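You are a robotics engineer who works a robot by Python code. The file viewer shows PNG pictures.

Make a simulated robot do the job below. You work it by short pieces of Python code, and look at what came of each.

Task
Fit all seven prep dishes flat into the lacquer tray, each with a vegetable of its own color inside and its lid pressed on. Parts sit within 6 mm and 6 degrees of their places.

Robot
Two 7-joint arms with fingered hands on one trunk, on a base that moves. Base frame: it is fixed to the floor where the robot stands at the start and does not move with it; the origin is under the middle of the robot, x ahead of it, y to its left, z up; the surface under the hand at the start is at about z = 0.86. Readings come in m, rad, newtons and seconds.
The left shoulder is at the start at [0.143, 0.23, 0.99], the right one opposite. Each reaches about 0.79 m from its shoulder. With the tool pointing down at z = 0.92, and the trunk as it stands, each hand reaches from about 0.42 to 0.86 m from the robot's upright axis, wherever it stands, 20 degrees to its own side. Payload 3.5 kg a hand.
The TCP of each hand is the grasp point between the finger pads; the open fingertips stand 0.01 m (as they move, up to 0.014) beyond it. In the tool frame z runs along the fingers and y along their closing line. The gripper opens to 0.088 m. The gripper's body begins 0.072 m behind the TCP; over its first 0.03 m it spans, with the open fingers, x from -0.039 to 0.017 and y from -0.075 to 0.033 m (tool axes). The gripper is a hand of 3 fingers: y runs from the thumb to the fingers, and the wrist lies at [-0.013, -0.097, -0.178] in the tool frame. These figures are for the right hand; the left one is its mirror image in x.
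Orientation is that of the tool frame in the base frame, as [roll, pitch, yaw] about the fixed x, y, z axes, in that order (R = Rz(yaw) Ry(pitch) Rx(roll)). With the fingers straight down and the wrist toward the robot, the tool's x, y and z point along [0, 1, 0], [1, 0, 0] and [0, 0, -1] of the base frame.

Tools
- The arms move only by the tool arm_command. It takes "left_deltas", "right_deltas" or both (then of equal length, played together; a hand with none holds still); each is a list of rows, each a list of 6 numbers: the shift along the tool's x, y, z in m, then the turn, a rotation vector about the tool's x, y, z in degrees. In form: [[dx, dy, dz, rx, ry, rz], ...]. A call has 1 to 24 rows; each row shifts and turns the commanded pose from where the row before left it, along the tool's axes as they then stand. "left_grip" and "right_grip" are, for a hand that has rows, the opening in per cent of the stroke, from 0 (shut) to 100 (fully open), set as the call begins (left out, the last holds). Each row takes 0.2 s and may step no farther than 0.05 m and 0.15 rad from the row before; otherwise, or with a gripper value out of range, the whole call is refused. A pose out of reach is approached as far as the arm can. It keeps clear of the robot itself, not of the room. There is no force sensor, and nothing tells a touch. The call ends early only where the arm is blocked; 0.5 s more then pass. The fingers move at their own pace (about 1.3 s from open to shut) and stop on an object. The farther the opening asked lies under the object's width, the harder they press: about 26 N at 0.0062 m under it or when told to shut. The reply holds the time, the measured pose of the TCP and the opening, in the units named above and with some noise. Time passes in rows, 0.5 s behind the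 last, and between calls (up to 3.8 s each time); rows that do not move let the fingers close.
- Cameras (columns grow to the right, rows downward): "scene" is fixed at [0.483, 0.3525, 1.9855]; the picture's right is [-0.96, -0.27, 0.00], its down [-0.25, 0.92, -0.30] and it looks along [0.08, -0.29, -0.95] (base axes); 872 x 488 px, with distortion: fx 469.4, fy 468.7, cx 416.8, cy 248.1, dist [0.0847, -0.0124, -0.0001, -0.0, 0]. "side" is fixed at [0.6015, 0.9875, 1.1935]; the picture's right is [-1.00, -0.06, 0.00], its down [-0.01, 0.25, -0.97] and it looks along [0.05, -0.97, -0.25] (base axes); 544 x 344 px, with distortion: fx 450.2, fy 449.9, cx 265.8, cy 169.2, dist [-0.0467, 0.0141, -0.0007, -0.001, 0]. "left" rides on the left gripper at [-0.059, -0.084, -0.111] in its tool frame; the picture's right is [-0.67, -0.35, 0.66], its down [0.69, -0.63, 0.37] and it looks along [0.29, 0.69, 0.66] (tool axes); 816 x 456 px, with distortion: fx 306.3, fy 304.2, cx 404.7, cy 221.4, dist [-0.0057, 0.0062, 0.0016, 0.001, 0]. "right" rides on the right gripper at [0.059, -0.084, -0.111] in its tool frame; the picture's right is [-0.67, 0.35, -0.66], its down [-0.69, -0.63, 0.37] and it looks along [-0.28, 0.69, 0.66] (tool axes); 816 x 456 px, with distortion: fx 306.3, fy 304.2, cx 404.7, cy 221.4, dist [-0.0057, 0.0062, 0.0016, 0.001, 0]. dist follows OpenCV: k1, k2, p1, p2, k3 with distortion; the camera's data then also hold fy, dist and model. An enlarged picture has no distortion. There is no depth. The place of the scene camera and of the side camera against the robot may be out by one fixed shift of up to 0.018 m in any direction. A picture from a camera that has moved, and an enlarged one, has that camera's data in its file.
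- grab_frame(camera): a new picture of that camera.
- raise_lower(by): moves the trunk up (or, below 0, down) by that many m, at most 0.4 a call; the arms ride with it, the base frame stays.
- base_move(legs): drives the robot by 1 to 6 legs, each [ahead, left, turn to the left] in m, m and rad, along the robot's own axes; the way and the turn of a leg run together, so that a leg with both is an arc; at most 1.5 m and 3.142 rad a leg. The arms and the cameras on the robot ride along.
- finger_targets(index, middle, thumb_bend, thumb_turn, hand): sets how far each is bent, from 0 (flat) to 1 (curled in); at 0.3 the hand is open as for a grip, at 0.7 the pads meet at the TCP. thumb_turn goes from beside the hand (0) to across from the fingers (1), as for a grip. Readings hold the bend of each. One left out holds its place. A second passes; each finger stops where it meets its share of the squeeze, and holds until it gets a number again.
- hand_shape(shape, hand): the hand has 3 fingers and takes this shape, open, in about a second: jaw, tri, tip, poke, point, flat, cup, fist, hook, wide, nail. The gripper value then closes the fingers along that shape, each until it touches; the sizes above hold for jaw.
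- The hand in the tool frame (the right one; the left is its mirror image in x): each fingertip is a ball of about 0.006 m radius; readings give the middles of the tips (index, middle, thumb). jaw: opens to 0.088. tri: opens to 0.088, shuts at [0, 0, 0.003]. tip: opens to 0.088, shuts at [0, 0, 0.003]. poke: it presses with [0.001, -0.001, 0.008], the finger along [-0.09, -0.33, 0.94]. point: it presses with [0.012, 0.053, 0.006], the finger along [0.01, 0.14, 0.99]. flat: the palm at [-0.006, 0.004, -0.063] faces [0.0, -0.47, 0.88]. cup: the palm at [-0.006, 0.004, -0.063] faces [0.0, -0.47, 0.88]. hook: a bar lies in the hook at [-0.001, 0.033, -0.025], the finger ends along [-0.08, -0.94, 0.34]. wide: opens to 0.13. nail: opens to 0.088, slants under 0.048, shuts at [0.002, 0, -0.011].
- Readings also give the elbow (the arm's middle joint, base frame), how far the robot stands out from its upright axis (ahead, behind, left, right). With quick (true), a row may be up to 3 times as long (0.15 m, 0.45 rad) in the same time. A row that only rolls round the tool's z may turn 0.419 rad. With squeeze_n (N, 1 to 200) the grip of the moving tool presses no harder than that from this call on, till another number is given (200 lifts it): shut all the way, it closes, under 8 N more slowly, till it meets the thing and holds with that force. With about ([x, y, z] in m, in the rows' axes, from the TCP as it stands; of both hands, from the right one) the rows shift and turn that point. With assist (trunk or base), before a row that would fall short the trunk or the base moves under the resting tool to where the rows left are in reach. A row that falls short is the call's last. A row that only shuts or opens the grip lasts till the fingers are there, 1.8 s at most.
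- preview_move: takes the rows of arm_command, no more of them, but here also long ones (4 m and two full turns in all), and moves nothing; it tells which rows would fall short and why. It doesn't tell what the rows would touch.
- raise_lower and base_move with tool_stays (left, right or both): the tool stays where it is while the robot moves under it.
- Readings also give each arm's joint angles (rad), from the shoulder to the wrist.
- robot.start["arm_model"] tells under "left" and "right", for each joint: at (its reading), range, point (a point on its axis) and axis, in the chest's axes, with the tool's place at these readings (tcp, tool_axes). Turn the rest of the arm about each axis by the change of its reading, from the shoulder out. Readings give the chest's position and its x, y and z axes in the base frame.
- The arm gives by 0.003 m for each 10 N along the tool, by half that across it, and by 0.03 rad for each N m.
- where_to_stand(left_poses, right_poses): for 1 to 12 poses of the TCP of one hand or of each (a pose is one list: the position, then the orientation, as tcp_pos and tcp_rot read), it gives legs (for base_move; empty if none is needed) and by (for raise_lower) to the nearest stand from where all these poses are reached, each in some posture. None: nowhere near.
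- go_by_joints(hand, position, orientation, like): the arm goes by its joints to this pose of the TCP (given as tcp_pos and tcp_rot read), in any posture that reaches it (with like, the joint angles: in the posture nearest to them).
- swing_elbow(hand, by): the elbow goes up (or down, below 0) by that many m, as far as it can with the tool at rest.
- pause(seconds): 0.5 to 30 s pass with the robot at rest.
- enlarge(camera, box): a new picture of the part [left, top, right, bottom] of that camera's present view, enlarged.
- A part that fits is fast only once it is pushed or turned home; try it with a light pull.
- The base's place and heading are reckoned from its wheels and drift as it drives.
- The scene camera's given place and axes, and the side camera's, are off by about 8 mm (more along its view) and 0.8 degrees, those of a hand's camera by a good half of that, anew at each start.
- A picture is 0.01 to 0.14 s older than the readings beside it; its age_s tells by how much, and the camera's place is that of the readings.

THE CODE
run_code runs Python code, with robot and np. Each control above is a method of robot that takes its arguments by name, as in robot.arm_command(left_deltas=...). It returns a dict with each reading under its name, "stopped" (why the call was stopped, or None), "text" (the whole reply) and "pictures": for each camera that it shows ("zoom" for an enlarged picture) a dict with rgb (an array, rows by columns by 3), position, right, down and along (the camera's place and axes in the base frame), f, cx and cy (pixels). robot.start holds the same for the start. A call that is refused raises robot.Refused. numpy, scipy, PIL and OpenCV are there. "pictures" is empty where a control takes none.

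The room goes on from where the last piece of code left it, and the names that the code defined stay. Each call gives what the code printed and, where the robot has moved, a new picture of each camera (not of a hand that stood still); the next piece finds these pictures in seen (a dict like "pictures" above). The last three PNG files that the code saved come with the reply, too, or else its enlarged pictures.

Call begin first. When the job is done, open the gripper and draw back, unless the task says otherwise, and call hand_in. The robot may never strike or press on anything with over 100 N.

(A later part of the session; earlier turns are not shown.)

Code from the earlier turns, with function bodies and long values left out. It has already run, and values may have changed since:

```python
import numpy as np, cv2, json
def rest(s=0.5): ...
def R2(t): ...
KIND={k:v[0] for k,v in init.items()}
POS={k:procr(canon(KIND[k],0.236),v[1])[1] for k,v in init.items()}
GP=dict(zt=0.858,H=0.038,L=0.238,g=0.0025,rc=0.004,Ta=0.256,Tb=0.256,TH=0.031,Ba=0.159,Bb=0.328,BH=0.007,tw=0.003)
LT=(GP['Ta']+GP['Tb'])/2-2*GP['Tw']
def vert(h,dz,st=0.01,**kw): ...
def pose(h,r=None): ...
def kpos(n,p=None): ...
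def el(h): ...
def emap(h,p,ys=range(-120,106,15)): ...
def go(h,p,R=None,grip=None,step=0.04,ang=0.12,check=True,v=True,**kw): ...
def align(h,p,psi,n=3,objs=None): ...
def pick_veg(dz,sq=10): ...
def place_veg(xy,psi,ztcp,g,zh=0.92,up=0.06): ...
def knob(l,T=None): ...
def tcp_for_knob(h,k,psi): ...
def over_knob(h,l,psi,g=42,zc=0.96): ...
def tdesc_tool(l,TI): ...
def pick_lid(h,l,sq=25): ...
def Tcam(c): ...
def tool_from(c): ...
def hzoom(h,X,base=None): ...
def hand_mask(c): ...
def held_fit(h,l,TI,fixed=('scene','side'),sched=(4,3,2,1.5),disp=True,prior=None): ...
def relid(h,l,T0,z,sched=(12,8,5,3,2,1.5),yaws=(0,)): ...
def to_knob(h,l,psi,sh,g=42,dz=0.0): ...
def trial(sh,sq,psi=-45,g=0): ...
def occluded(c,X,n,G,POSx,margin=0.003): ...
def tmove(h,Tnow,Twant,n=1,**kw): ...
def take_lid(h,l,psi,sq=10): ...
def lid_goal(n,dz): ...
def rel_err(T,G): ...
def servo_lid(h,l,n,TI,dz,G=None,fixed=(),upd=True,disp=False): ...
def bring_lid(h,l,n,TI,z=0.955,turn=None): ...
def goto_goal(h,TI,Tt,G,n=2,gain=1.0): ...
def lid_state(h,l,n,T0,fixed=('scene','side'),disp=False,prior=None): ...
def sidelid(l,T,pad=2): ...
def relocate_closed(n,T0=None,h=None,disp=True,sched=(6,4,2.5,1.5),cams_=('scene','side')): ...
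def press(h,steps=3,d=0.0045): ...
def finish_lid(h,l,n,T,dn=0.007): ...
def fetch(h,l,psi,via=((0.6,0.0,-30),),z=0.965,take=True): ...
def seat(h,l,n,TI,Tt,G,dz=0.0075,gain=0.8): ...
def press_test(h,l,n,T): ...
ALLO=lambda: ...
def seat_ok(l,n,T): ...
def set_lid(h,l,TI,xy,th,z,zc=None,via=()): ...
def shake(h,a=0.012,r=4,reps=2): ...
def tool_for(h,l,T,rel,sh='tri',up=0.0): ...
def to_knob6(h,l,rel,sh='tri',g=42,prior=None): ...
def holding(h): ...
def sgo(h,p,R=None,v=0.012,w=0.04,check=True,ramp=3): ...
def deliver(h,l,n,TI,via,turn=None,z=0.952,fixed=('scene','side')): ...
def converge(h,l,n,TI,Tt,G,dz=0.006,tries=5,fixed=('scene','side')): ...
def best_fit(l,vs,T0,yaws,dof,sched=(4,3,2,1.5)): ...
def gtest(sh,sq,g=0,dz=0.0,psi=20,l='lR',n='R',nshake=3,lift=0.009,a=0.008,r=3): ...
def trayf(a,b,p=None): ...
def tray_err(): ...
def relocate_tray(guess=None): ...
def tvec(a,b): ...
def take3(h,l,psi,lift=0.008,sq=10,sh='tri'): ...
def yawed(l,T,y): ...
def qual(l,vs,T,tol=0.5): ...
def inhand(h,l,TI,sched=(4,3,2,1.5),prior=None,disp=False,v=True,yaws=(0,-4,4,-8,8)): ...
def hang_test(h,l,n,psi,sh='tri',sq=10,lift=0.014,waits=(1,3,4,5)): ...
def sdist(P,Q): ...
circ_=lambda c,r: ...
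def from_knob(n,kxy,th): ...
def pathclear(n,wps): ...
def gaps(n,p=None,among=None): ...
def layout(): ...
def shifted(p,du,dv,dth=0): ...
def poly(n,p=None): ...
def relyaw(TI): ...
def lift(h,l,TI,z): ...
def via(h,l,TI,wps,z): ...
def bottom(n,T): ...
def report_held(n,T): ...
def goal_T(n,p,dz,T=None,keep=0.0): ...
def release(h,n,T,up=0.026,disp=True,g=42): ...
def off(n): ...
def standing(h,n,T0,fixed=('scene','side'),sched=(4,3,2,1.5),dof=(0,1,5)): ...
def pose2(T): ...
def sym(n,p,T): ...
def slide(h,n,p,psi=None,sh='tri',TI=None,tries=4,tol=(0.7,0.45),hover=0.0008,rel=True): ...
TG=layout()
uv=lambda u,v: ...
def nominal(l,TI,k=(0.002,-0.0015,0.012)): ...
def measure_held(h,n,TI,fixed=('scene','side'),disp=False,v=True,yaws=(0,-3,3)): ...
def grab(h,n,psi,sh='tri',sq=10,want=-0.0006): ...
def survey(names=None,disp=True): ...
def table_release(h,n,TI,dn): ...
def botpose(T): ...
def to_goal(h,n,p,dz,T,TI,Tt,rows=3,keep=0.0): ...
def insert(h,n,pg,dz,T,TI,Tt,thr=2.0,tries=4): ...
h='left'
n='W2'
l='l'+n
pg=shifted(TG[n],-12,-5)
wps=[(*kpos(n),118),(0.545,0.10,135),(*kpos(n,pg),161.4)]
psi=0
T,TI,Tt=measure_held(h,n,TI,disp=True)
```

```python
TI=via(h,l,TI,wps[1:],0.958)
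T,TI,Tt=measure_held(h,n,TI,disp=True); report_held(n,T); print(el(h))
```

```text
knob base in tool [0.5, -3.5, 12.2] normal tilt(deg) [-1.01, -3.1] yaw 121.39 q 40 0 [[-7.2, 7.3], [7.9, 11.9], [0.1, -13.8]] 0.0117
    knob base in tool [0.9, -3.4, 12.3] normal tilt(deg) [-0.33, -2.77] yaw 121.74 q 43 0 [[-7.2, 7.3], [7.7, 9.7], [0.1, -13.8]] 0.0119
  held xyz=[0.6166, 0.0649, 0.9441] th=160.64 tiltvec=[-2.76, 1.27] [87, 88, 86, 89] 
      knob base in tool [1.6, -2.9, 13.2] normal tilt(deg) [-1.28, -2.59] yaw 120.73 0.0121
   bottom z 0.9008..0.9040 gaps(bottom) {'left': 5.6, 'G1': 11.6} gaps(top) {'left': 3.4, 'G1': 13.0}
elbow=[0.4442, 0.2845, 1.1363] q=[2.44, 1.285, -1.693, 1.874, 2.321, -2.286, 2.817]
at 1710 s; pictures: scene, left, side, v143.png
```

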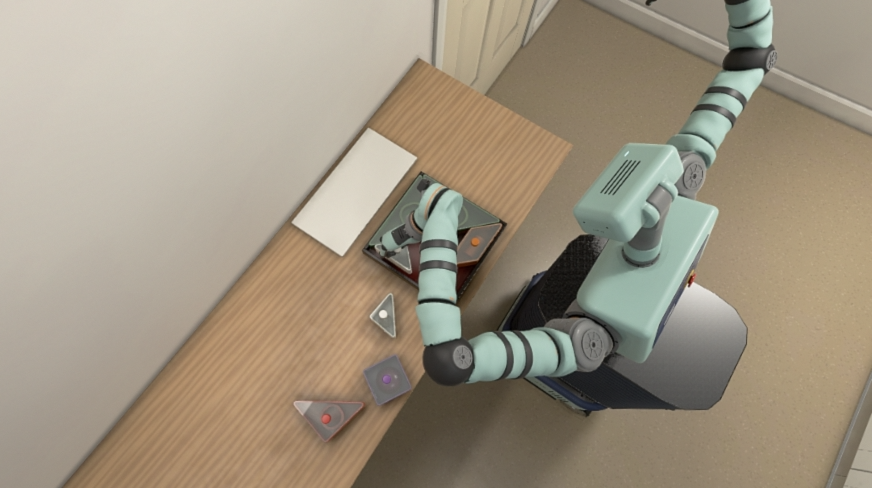

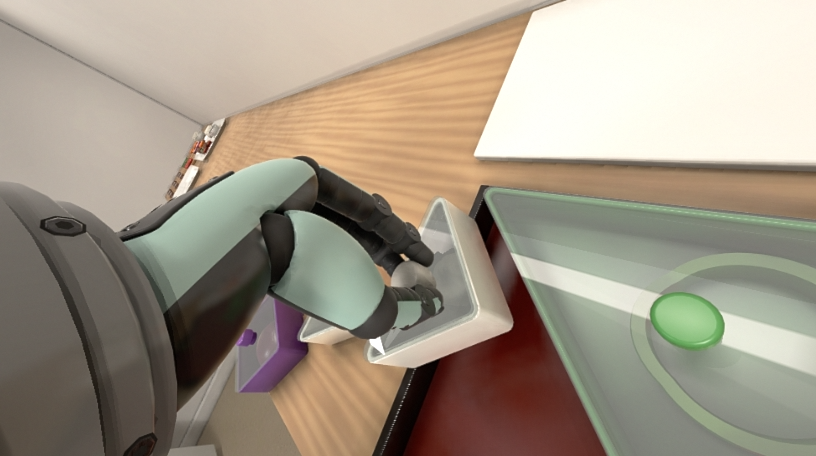

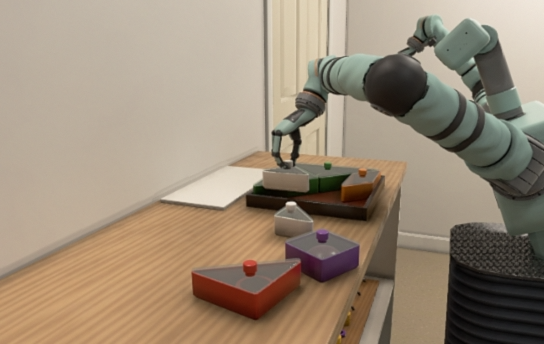

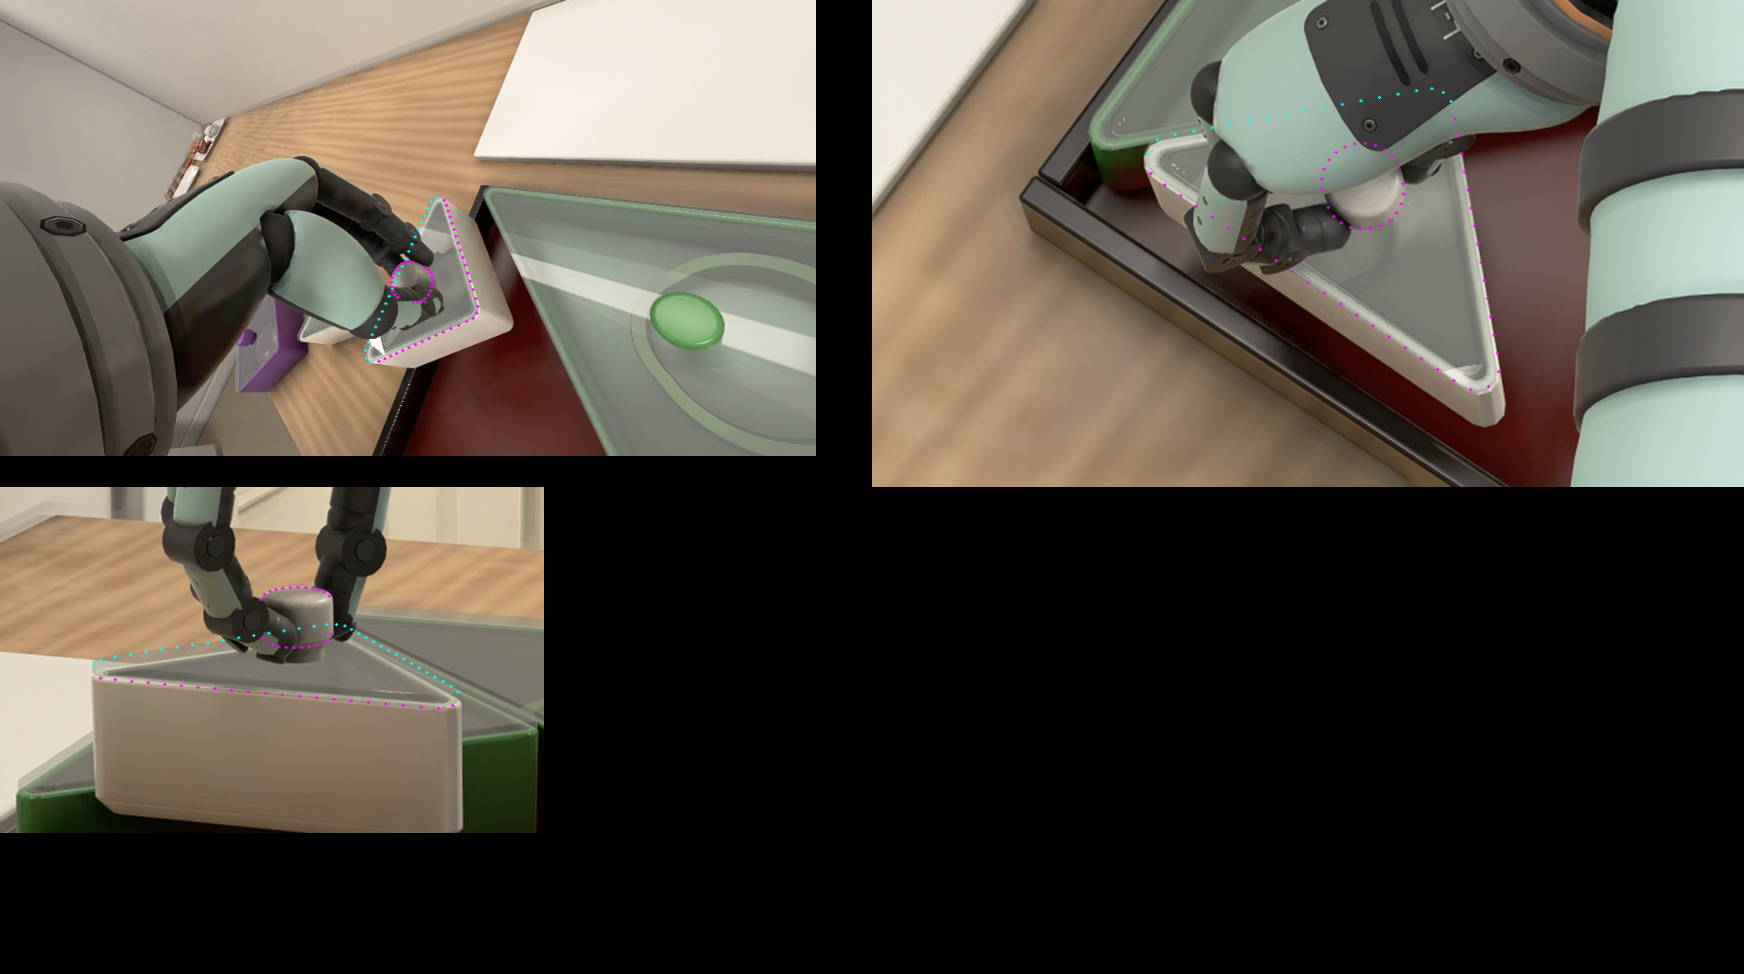

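```python
okk,T,TI,Tt=insert(h,n,pg,0.032,T,TI,Tt,thr=2.5)
print(okk)
if okk:
    p2=shifted(TG[n],-2,-1.5)
    to_goal(h,n,p2,0.004,T,TI,Tt,5); T,TI,Tt=measure_held(h,n,TI,yaws=(0,)); report_held(n,T)
    G=to_goal(h,n,p2,-0.0003,T,TI,Tt,3); rest(); T,TI,Tt=measure_held(h,n,TI,yaws=(0,),disp=True); report_held(n,T)
```

```text
held xyz=[0.6192, 0.0609, 0.9376] th=161.43 tiltvec=[-0.1, 0.15] [88, 88] 
      knob base in tool [1.5, -2.9, 13.1] normal tilt(deg) [-1.21, -2.93] yaw 120.70 0.0121
   bottom z 0.8954..0.8956 gaps(bottom) {'left': 7.0, 'G1': 8.8} gaps(top) {'left': 6.9, 'G1': 8.8}
  held xyz=[0.6204, 0.0605, 0.9161] th=161.28 tiltvec=[-1.11, 1.11] [65, 65] 
      knob base in tool [3.3, -3.4, 12.7] normal tilt(deg) [-1.31, -4.32] yaw 120.57 0.0121
   bottom z 0.8731..0.8750 gaps(bottom) {'left': 7.9, 'G1': 7.4} gaps(top) {'left': 6.9, 'G1': 7.8}
True
  held xyz=[0.6283, 0.0621, 0.9096] th=161.22 tiltvec=[0.63, -0.05] [78, 70] 
      knob base in tool [2.2, -3.4, 12.7] normal tilt(deg) [-0.91, -3.88] yaw 120.39 0.0121
   bottom z 0.8672..0.8679 gaps(bottom) {'far': 14.0, 'left': 2.4, 'G1': 6.0} gaps(top) {'far': 13.9, 'left': 2.9, 'G1': 5.6}
  held xyz=[0.6295, 0.0621, 0.9067] th=161.49 tiltvec=[-1.25, 0.56] [71, 67] 
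      knob base in tool [2.3, -3.7, 12.4] normal tilt(deg) [-1.45, -5.26] yaw 120.17 0.0117
   bottom z 0.8642..0.8656 gaps(bottom) {'far': 12.9, 'left': 3.5, 'G1': 4.6} gaps(top) {'far': 12.8, 'left': 2.5, 'G1': 5.3}
at 1718 s; pictures: scene, left, side, v144.png
```

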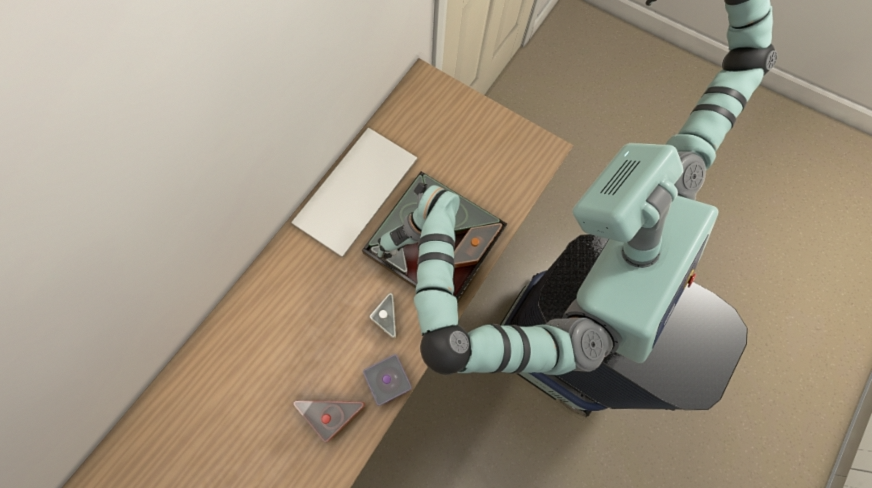

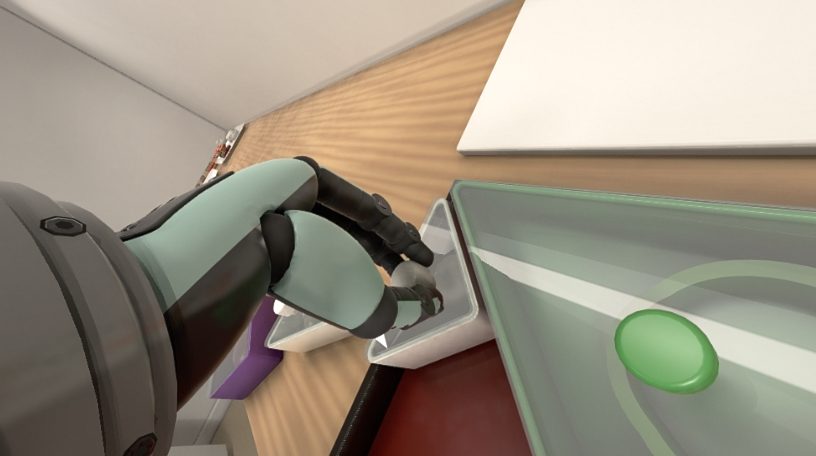

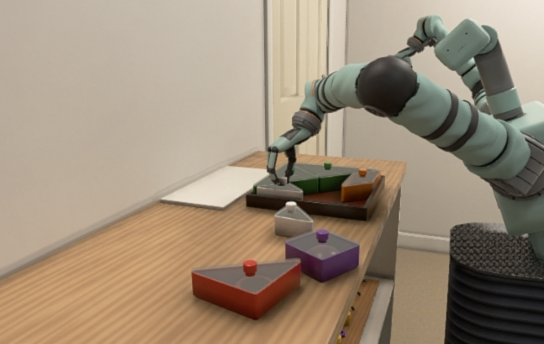

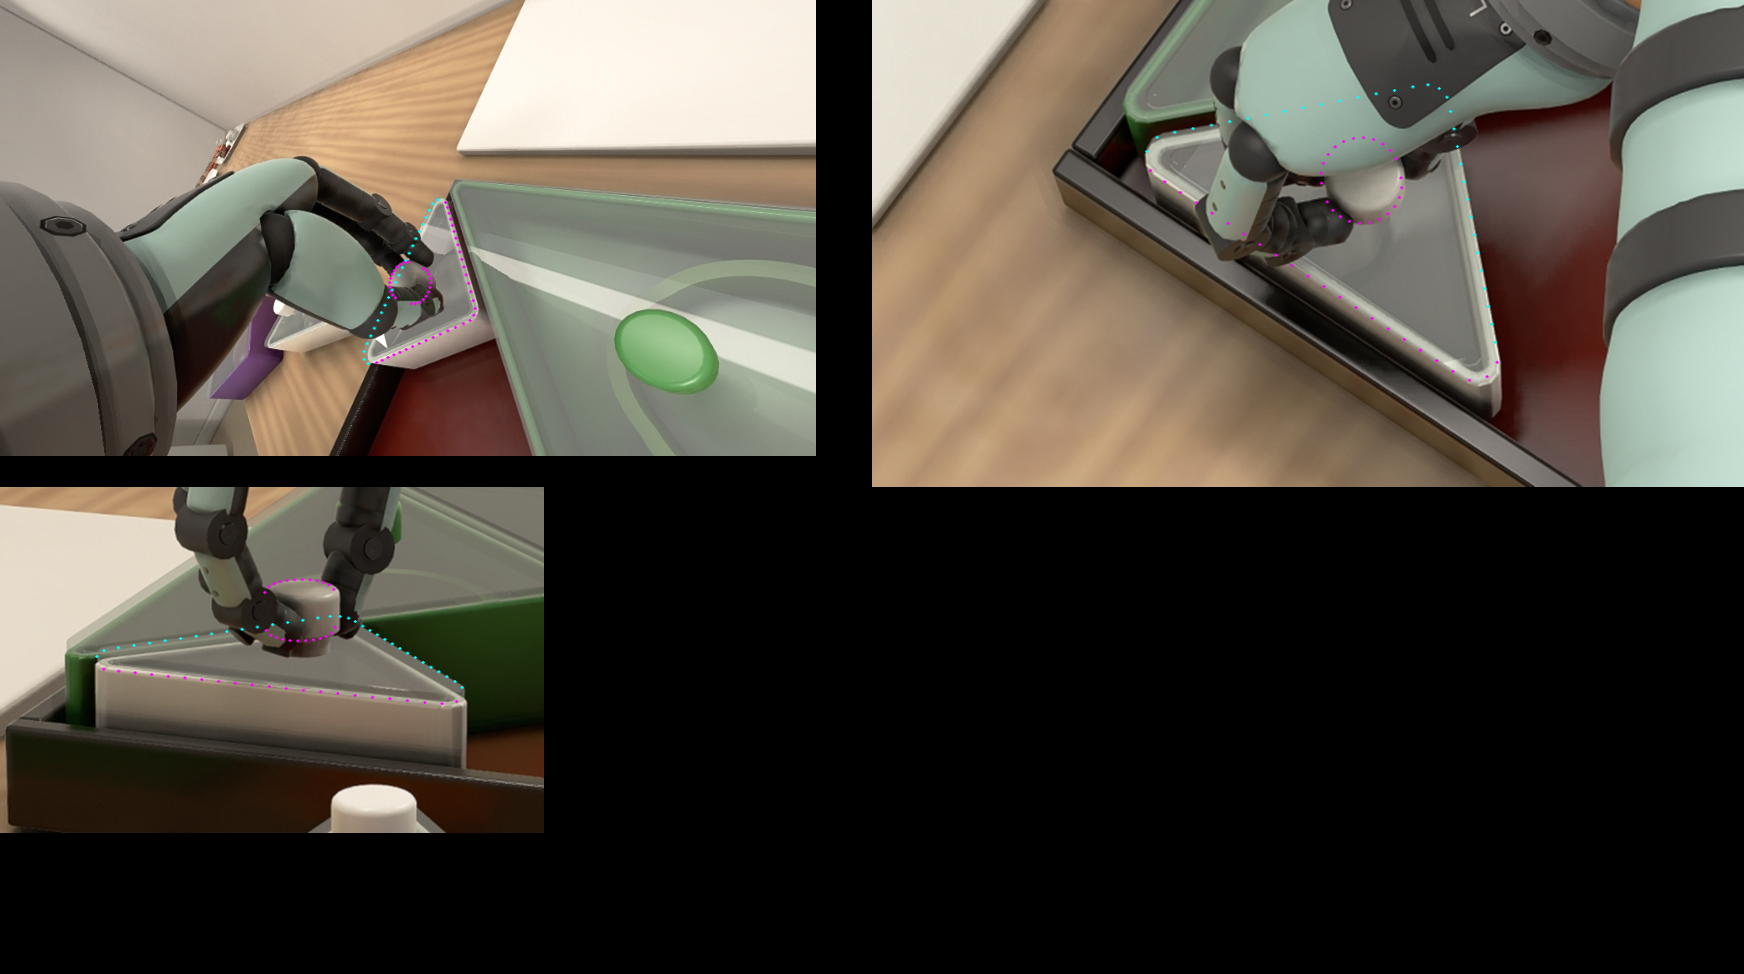

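```python
T=slide(h,n,shifted(TG[n],3.5,0.8),TI=TI,tries=2,hover=0.0003)
vert(h,0.04); go(h,[0.68,0.22,0.99],-10); survey()
```

```text
slide 0 err [-6.  -2.4] 0.05 z 0.8 tilt [0.6 1. ] {'far': 12.9, 'left': 2.5, 'G1': 5.3}
  slide 1 err [-0.5  0. ] 0.16 z 0.6 tilt [1. 1.] {'far': 7.5, 'left': 0.1, 'G1': 3.2}
fit lW2 xyz=[0.6335, 0.0612, 0.906] th=162.17 tiltvec=[0.0, 0.0] n [39, 27, 45] med 0.49 sd [0.22 0.2  0.  ] [0.   0.   0.31]
W2 off place: fwd 1.6 left -1.1 turn 0.74 {'far': 9.0, 'left': 1.6, 'G1': 2.5}
t=1727.0 left p=[0.6806, 0.2197, 0.99] yaw=-9.98 zt=[-0.001, -0.003, -1.0] w=0.0368 stop=None err [0.6, -0.3, -0.0] [-0.16, 0.06, 0.02] elbow z 1.077
tray [ 0.5429 -0.0135] -18.58
fit lG2 xyz=[0.5183, -0.0911, 0.906] th=-18.45 tiltvec=[0.0, 0.0] n [128, 90] med 0.93 sd [0.14 0.1  0.  ] [0.   0.   0.09]
fit lO xyz=[0.4469, -0.0164, 0.906] th=-109.95 tiltvec=[0.0, 0.0] n [102, 81] med 0.49 sd [0.1  0.14 0.  ] [0.   0.   0.12]
fit lG1 xyz=[0.6202, -0.0415, 0.906] th=71.55 tiltvec=[0.0, 0.0] n [128, 68] med 0.63 sd [0.09 0.16 0.  ] [0.   0.   0.09]
fit lW2 xyz=[0.6337, 0.0606, 0.906] th=161.85 tiltvec=[0.0, 0.0] n [56, 52] med 0.78 sd [0.16 0.14 0.  ] [0.   0.   0.28]
G2 off place: fwd 1.4 left -0.8 turn 0.14 {'far': 10.0, 'near': 12.9, 'right': 0.3, 'O': 2.0, 'G1': 2.4}
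O off place: fwd 0.6 left -3.1 turn -1.36 {'near': 0.0, 'right': 8.4, 'G2': 2.0}
G1 off place: fwd 1.5 left -1.9 turn 0.14 {'far': -0.4, 'left': 13.3, 'right': 9.6, 'G2': 2.4, 'W2': 2.4}
W2 off place: fwd 2.0 left -1.5 turn 0.43 {'far': 8.5, 'left': 2.2, 'G1': 2.4}
at 1727 s; pictures: scene, left, side, v145.png
```

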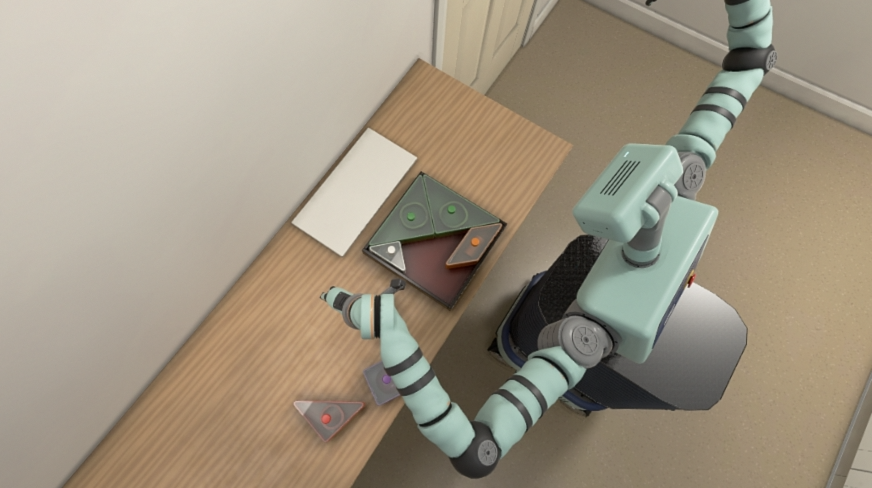

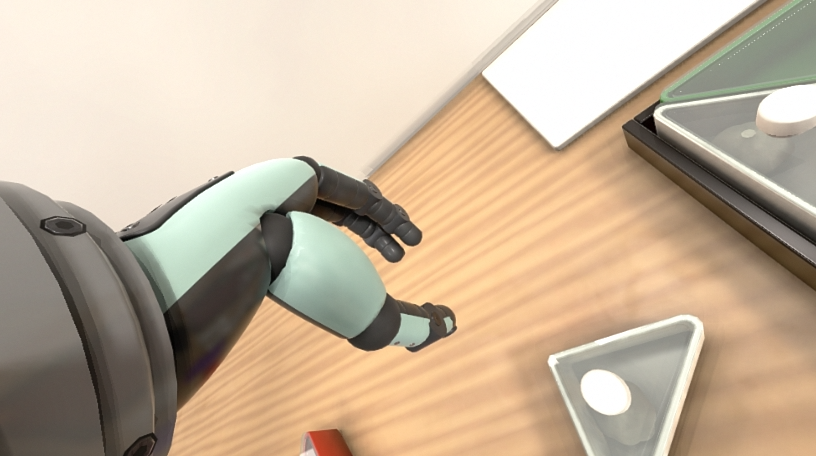

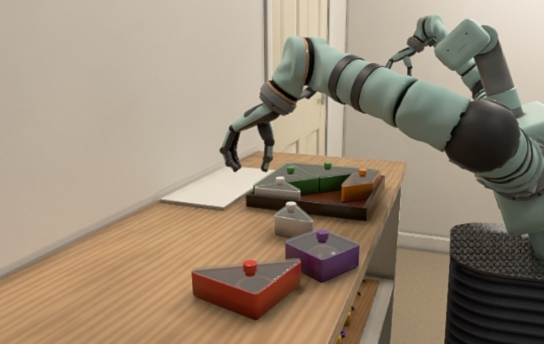

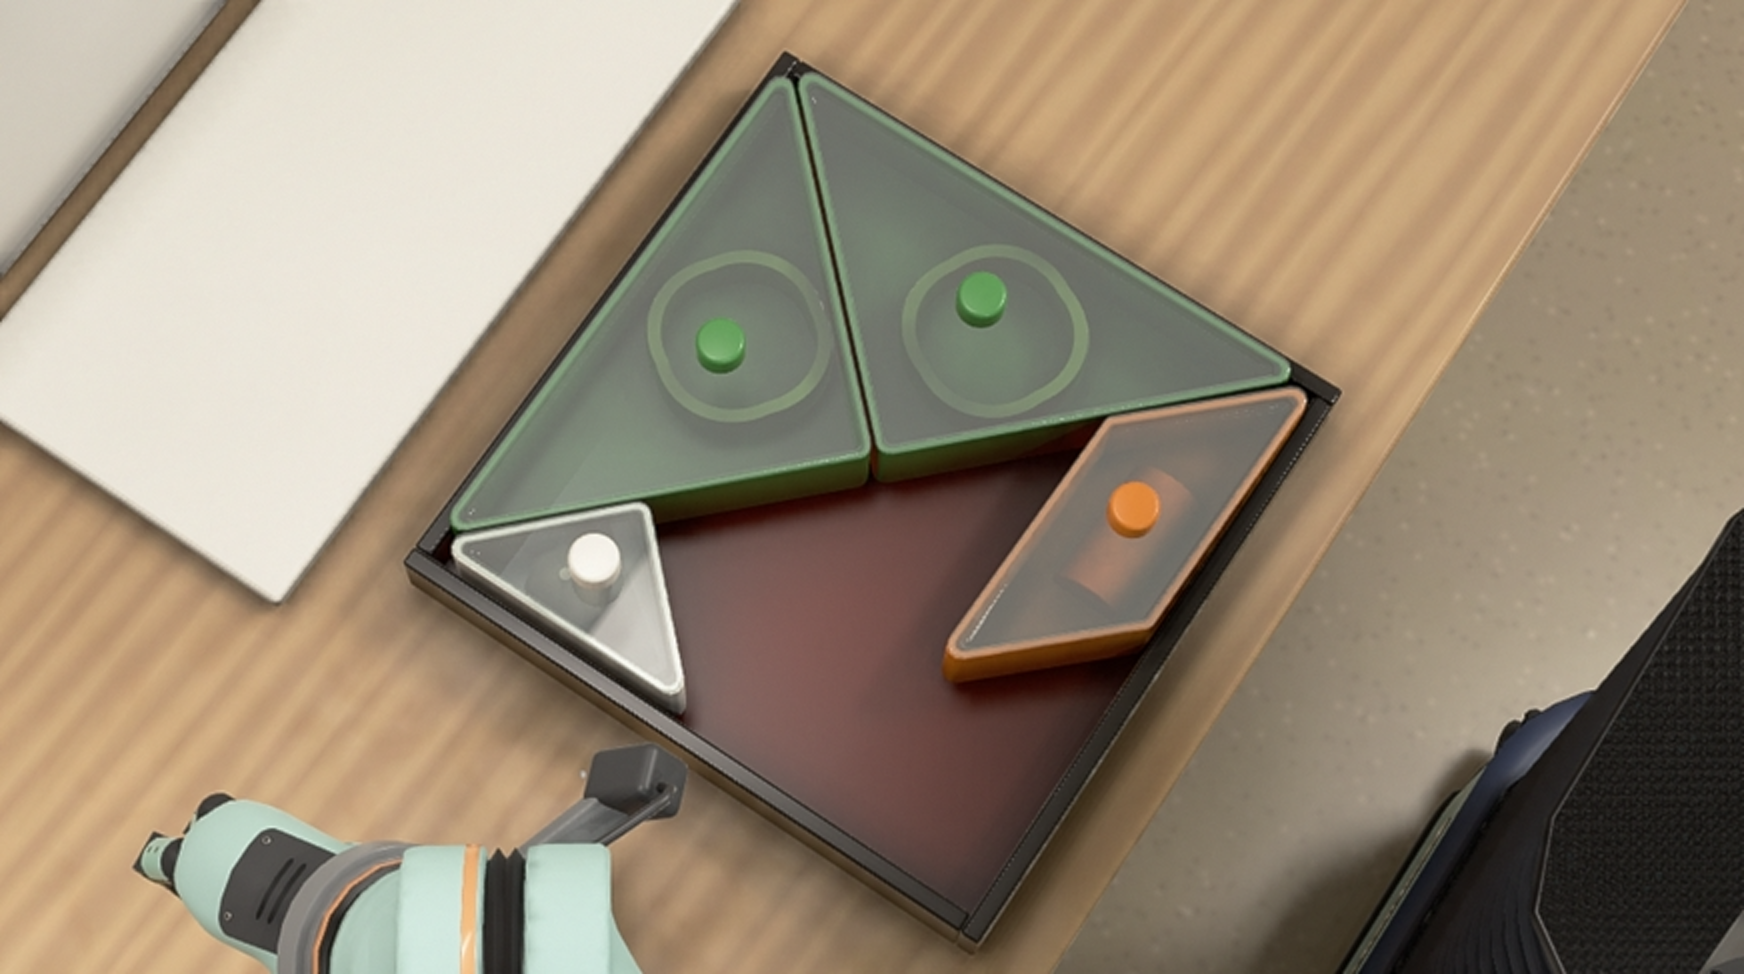

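```python
n='R'; l='l'+n
print('now',emap(h,[*kpos(n),0.912]))
for xy in [(0.68,0.38),(0.70,0.33),(0.70,0.28),(0.66,0.30)]:
    print(xy,emap(h,[*xy,0.912]),'| hi',emap(h,[*xy,0.985],range(-90,1,15)))
print('slot',emap(h,[*kpos(n,TG[n]),0.918]),'| hi',emap(h,[*kpos(n,TG[n]),0.985]))
for w in [[(*kpos(n),14),(0.70,0.40,44),(0.71,0.33,74)],[(*kpos(n),14),(0.68,0.43,44),(0.70,0.36,74)]]:
    pathclear(n,w)
for du,dv in [(0,0),(6,-4),(8,-5),(10,-5),(12,-6)]: print(du,dv,gaps(n,shifted(TG[n],du,dv)))
```

```text
now -45:1.06 -30:1.08 -15:1.12 0:1.12 15:1.12 30:1.12 45:1.12 60:1.07 75:1.07 90:1.09 105:1.11
(0.68, 0.38) -45:1.06 -30:1.08 -15:1.12 0:1.12 15:1.12 30:1.07 45:1.07 60:1.08 75:1.11 90:1.12 105:1.12 | hi -45:1.07 -30:1.07 -15:1.08 0:1.08
(0.7, 0.33) -90:0.99 -75:1.01 -60:1.05 -45:1.07 -30:1.06 -15:1.07 0:1.07 15:1.07 30:1.07 45:1.10 60:1.12 75:1.12 90:1.12 105:1.13 | hi -75:1.04 -60:1.07 -45:1.10 -30:1.08 -15:1.07 0:1.07
(0.7, 0.28) -90:0.99 -75:1.03 -60:1.08 -45:1.08 -30:1.07 -15:1.07 0:1.07 15:1.08 30:1.11 45:1.12 60:1.12 75:1.12 90:1.13 | hi -75:1.04 -60:1.09 -45:1.11 -30:1.09 -15:1.08 0:1.09
(0.66, 0.3) -60:1.06 -45:1.07 -30:1.11 -15:1.12 0:1.12 15:1.07 30:1.07 45:1.08 60:1.12 75:1.12 | hi -75:1.01 -60:1.08 -45:1.07 -30:1.07 -15:1.08 0:1.08
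slot -105:1.09 -90:1.07 -75:1.07 -60:1.08 -45:1.13 -30:1.07 -15:1.12 | hi -90:1.09 -75:1.08 -60:1.08 -45:1.08 -30:1.09 -15:1.11 0:1.12 15:1.13
[ 0.66   0.449 14.   ] -> [ 0.7  0.4 44. ] {}
[ 0.7  0.4 44. ] -> [ 0.71  0.33 74.  ] {}
[ 0.66   0.449 14.   ] -> [ 0.68  0.43 44.  ] {}
[ 0.68  0.43 44.  ] -> [ 0.7   0.36 74.  ] {}
0 0 {'near': np.float64(1.3), 'left': np.float64(1.3), 'O': np.float64(5.5)}
6 -4 {'near': np.float64(7.3), 'left': np.float64(5.3), 'O': np.float64(-1.5), 'W2': np.float64(17.2)}
8 -5 {'near': np.float64(9.3), 'left': np.float64(6.3), 'O': np.float64(-3.6), 'W2': np.float64(15.3)}
10 -5 {'near': np.float64(11.3), 'left': np.float64(6.3), 'O': np.float64(-5.0), 'W2': np.float64(13.3)}
12 -6 {'near': np.float64(13.3), 'left': np.float64(7.3), 'O': np.float64(-7.1), 'W2': np.float64(11.5)}
at 1727 s; pictures: none, as the robot has not moved
```

```python
psi=-40
wps=[(*kpos(n),14),(0.695,0.40,32),(0.70,0.32,50)]; pathclear(n,wps)
go(h,[0.68,0.35,0.99],-25); go(h,[*tcp_for_knob(h,knob(l),psi),0.97],psi); print(el(h))
relocate_closed(n,None,h,disp=True)
```

```text
[ 0.66   0.449 14.   ] -> [ 0.695  0.4   32.   ] {}
[ 0.695  0.4   32.   ] -> [ 0.7   0.32 50.  ] {}
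t=1728.6 left p=[0.6797, 0.3498, 0.9909] yaw=-25.05 zt=[-0.001, 0.0, -1.0] w=0.0368 stop=None err [-0.3, -0.2, 0.9] [0.01, 0.03, -0.05] elbow z 1.0719
t=1730.3 left p=[0.6616, 0.4475, 0.968] yaw=-39.95 zt=[-0.004, 0.001, -1.0] w=0.0368 stop=None err [0.5, -1.6, -2.0] [0.04, 0.23, 0.05] elbow z 1.067
elbow=[0.3281, 0.4371, 1.067] q=[1.988, 1.974, -1.464, 0.997, 2.74, -1.714, -0.339]
fit lR xyz=[0.6612, 0.4428, 0.9] th=13.92 tiltvec=[0.0, 0.0] n [91, 56, 90] med 0.65 sd [0.13 0.1  0.  ] [0.   0.   0.13]
at 1730 s; pictures: scene, left, side, v146.png
```

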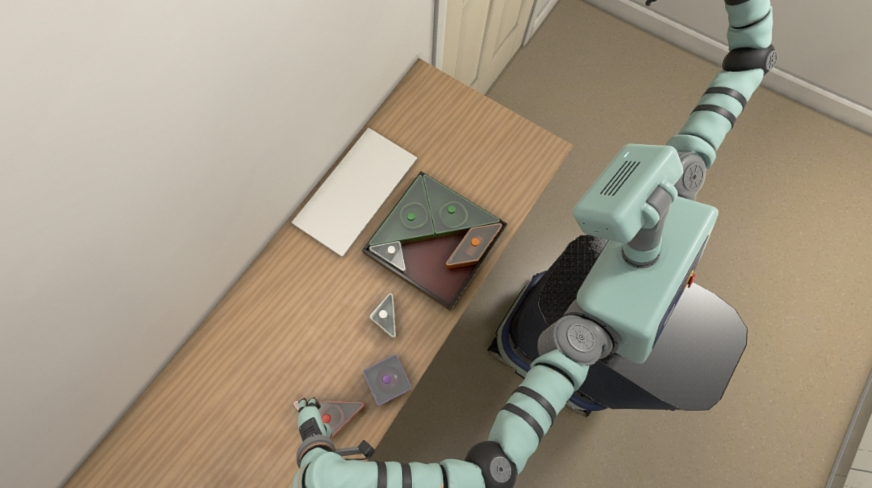

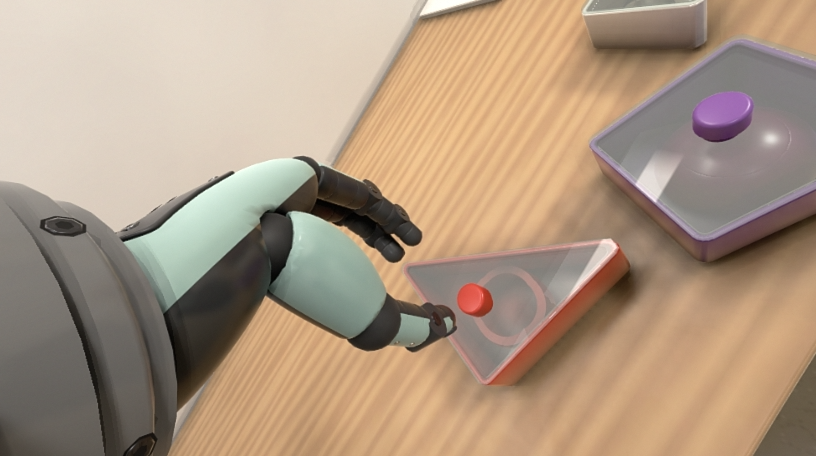

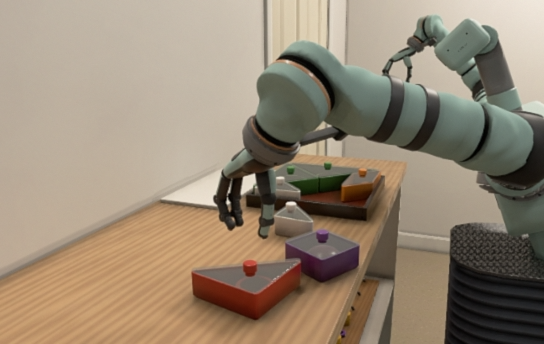

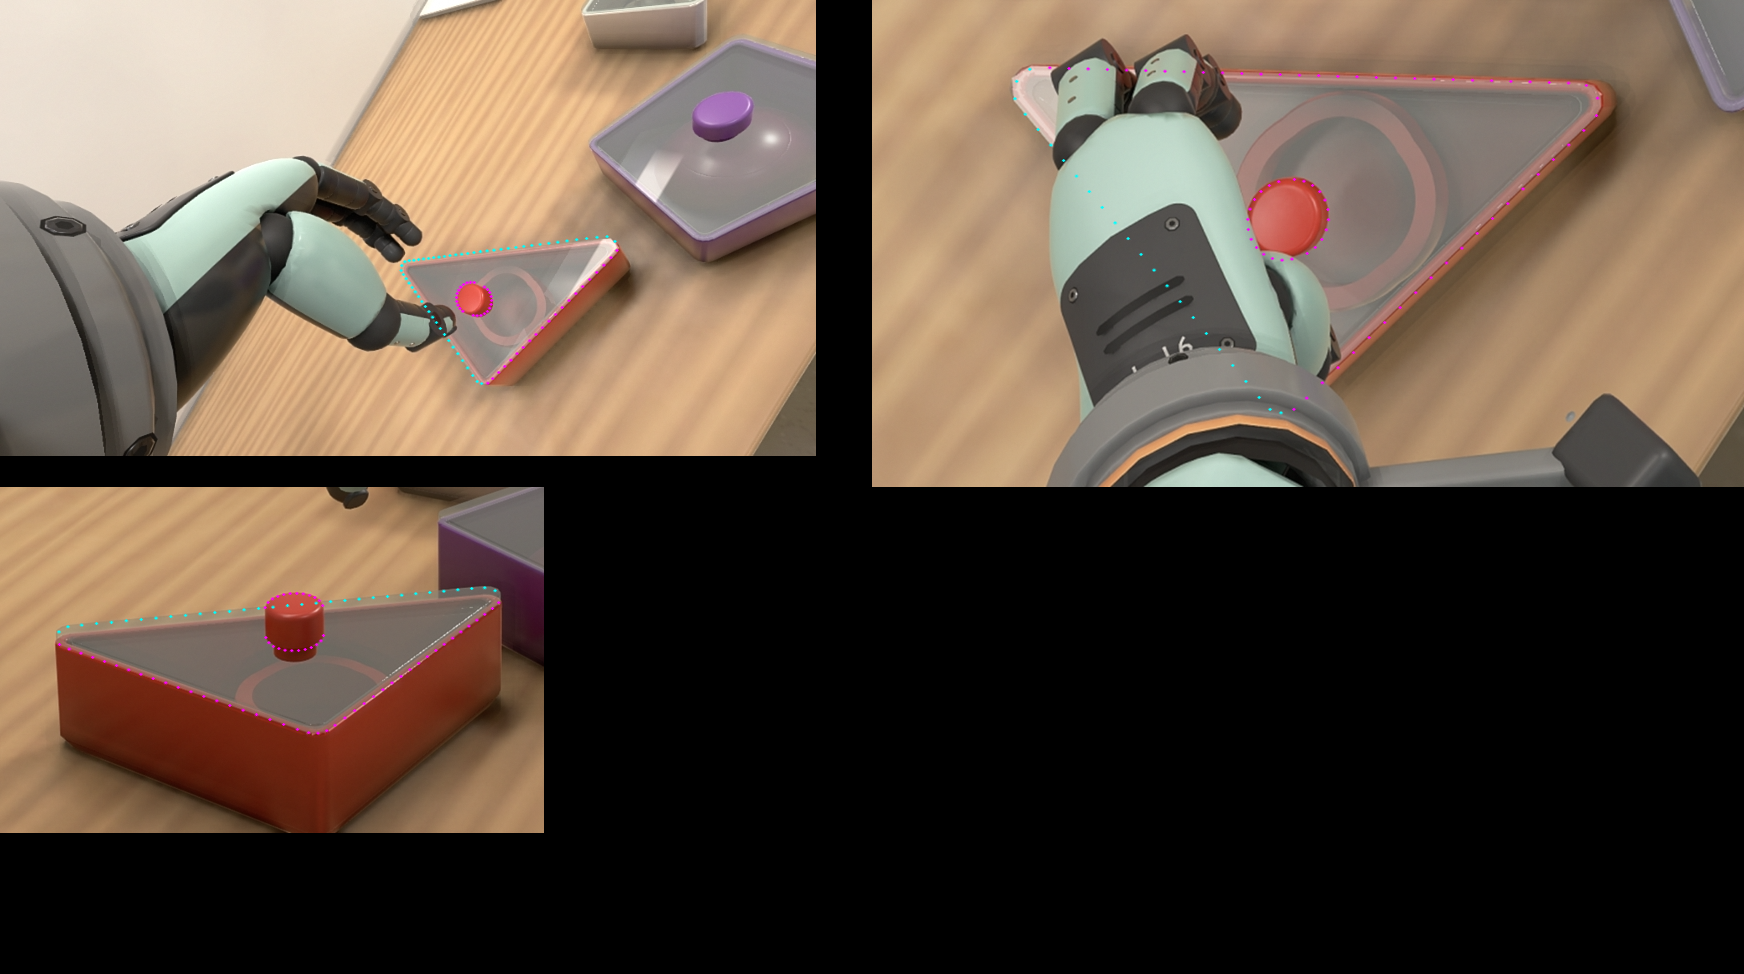

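```python
TI=grab(h,n,psi); vert(h,0.004,0.002); holding(h); TI=inhand(h,l,TI,sched=(7,5,3,2,1.5),yaws=(0,))
z=pose(h)[0][2]; print(z)
TI=via(h,l,TI,wps[1:],z)
T,TI,Tt=measure_held(h,n,TI); report_held(n,T)
T=table_release(h,n,TI,0.0045)
```

```text
last correction [0.2 0.5 1. ]
    knob base in tool [-0.8, -0.4, 13.2] normal tilt(deg) [-0.23, 0.22] yaw 53.99 q 64 0 [[-6.7, 24.8], [8.0, 23.9], [0.8, -24.3]] 0.0368
    knob base in tool [-0.6, -1.0, 11.7] normal tilt(deg) [-0.23, 0.21] yaw 53.98 q 64 0 [[-6.7, 24.8], [8.0, 23.9], [0.8, -24.3]] 0.0368
    knob base in tool [-0.5, -2.0, 11.4] normal tilt(deg) [0.42, 0.14] yaw 54.49 q 52 0 [[-7.0, 9.8], [8.4, 11.7], [-0.3, -13.9]] 0.0124
    knob base in tool [-0.3, -2.2, 11.5] normal tilt(deg) [0.94, -1.23] yaw 55.99 q 51 0 [[-7.0, 9.8], [8.4, 11.7], [-0.6, -14.7]] 0.0123
0.9142887502478909
    knob base in tool [-0.0, -2.1, 11.4] normal tilt(deg) [1.52, -1.73] yaw 54.58 q 50 0 [[-7.1, 9.4], [8.4, 11.7], [-0.2, -12.5]] 0.0124
    knob base in tool [0.1, -2.1, 11.5] normal tilt(deg) [1.91, -1.85] yaw 54.73 q 50 0 [[-7.1, 9.4], [8.4, 11.7], [-0.2, -12.5]] 0.0124
  held xyz=[0.7046, 0.3155, 0.9023] th=49.79 tiltvec=[2.03, 1.71] [106, 107, 106, 107] 
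      knob base in tool [0.5, -0.9, 12.0] normal tilt(deg) [1.87, -1.81] yaw 54.49 0.0124
   bottom z 0.8585..0.8627 gaps(bottom) {'left': -305.2} gaps(top) {'left': -304.2}
fit lR xyz=[0.7047, 0.3153, 0.9] th=50.09 tiltvec=[0.0, 0.0] n [71, 34, 84] med 0.51 sd [0.1  0.13 0.  ] [0.   0.   0.13]
at 1750 s; pictures: scene, left, side, v147.png
```

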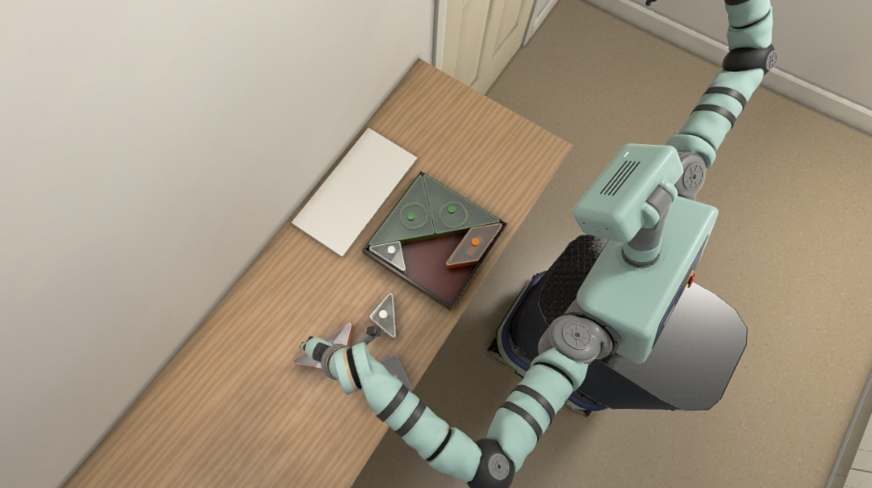

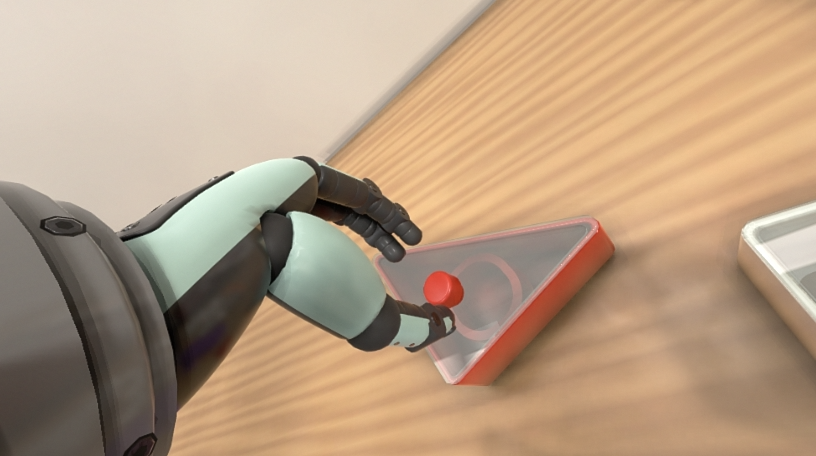

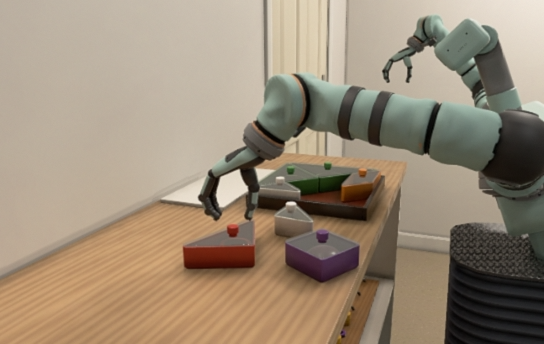

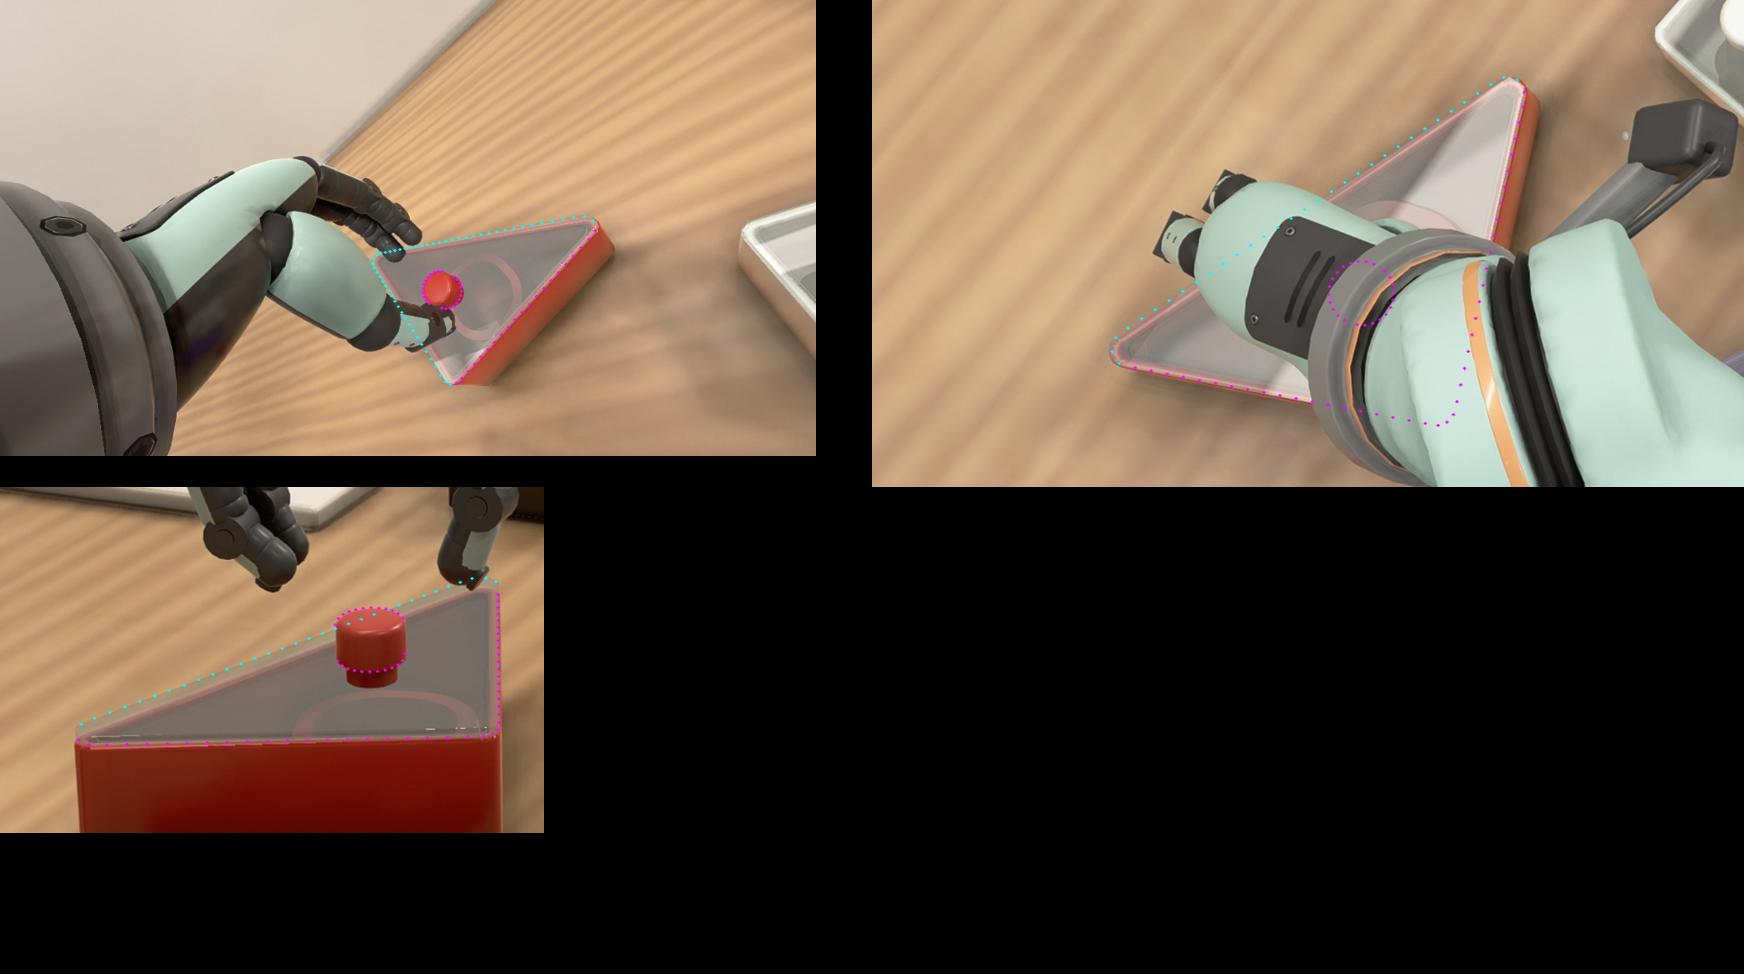

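```python
psi=-46
pg=shifted(TG[n],2.5,-2.3); print(gaps(n,pg))
wps=[(*kpos(n),50),(0.59,0.20,38),(*kpos(n,pg),26.4)]; pathclear(n,wps)
for w in wps: print(emap(h,[*w[:2],0.983],[int(round(psi+w[2]-50))]))
vert(h,0.012); go(h,[*tcp_for_knob(h,knob(l),psi),0.95],psi); print(el(h))
TI=grab(h,n,psi); TI=lift(h,l,TI,0.983)
T,TI,Tt=measure_held(h,n,TI,disp=True); report_held(n,T); print(el(h))
```

```text
{'near': np.float64(3.8), 'left': np.float64(3.6), 'O': np.float64(2.2)}
[ 0.699  0.32  50.   ] -> [ 0.59  0.2  38.  ] {'kW1': -36, 'W1': -79}
[ 0.59  0.2  38.  ] -> [ 0.491  0.092 26.4  ] {'O': 2, 'kW1': -35, 'W1': -79, 'W2': 18}
-46:1.09
-58:1.09
-70:1.08
t=1752.5 left p=[0.7012, 0.3195, 0.9499] yaw=-46.14 zt=[-0.0, -0.008, -1.0] w=0.0372 stop=None err [0.6, 0.1, -0.1] [-0.47, 0.03, -0.14] elbow z 1.0638
elbow=[0.3604, 0.4227, 1.0638] q=[1.813, 1.862, -1.276, 1.26, 2.616, -1.487, -0.213]
last correction [ 0.5 -0.6 -1.2]
    knob base in tool [-0.0, -0.9, 11.5] normal tilt(deg) [-0.34, 0.2] yaw 96.23 q 61 0 [[-7.1, 24.2], [6.8, 23.3], [0.4, -25.0]] 0.0371
    knob base in tool [-0.1, -0.8, 11.7] normal tilt(deg) [-0.26, 0.09] yaw 96.10 q 51 0 [[-7.9, 10.4], [7.5, 15.2], [0.7, -14.0]] 0.0109
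    knob base in tool [-0.1, 1.7, 12.2] normal tilt(deg) [0.95, -2.67] yaw 98.23 q 46 0 [[-6.9, 8.7], [8.6, 14.0], [0.1, -12.3]] 0.0113
  held xyz=[0.7071, 0.3157, 0.9687] th=53.51 tiltvec=[3.8, 2.72] [74, 75, 69, 76] 
      knob base in tool [1.1, 0.6, 13.7] normal tilt(deg) [0.57, -4.52] yaw 99.58 0.0113
   bottom z 0.9229..0.9309 gaps(bottom) {'left': -310.1} gaps(top) {'left': -308.1}
elbow=[0.3671, 0.4165, 1.0625] q=[1.852, 1.831, -1.189, 1.204, 2.599, -1.63, -0.119]
at 1763 s; pictures: scene, left, side, v148.png
```

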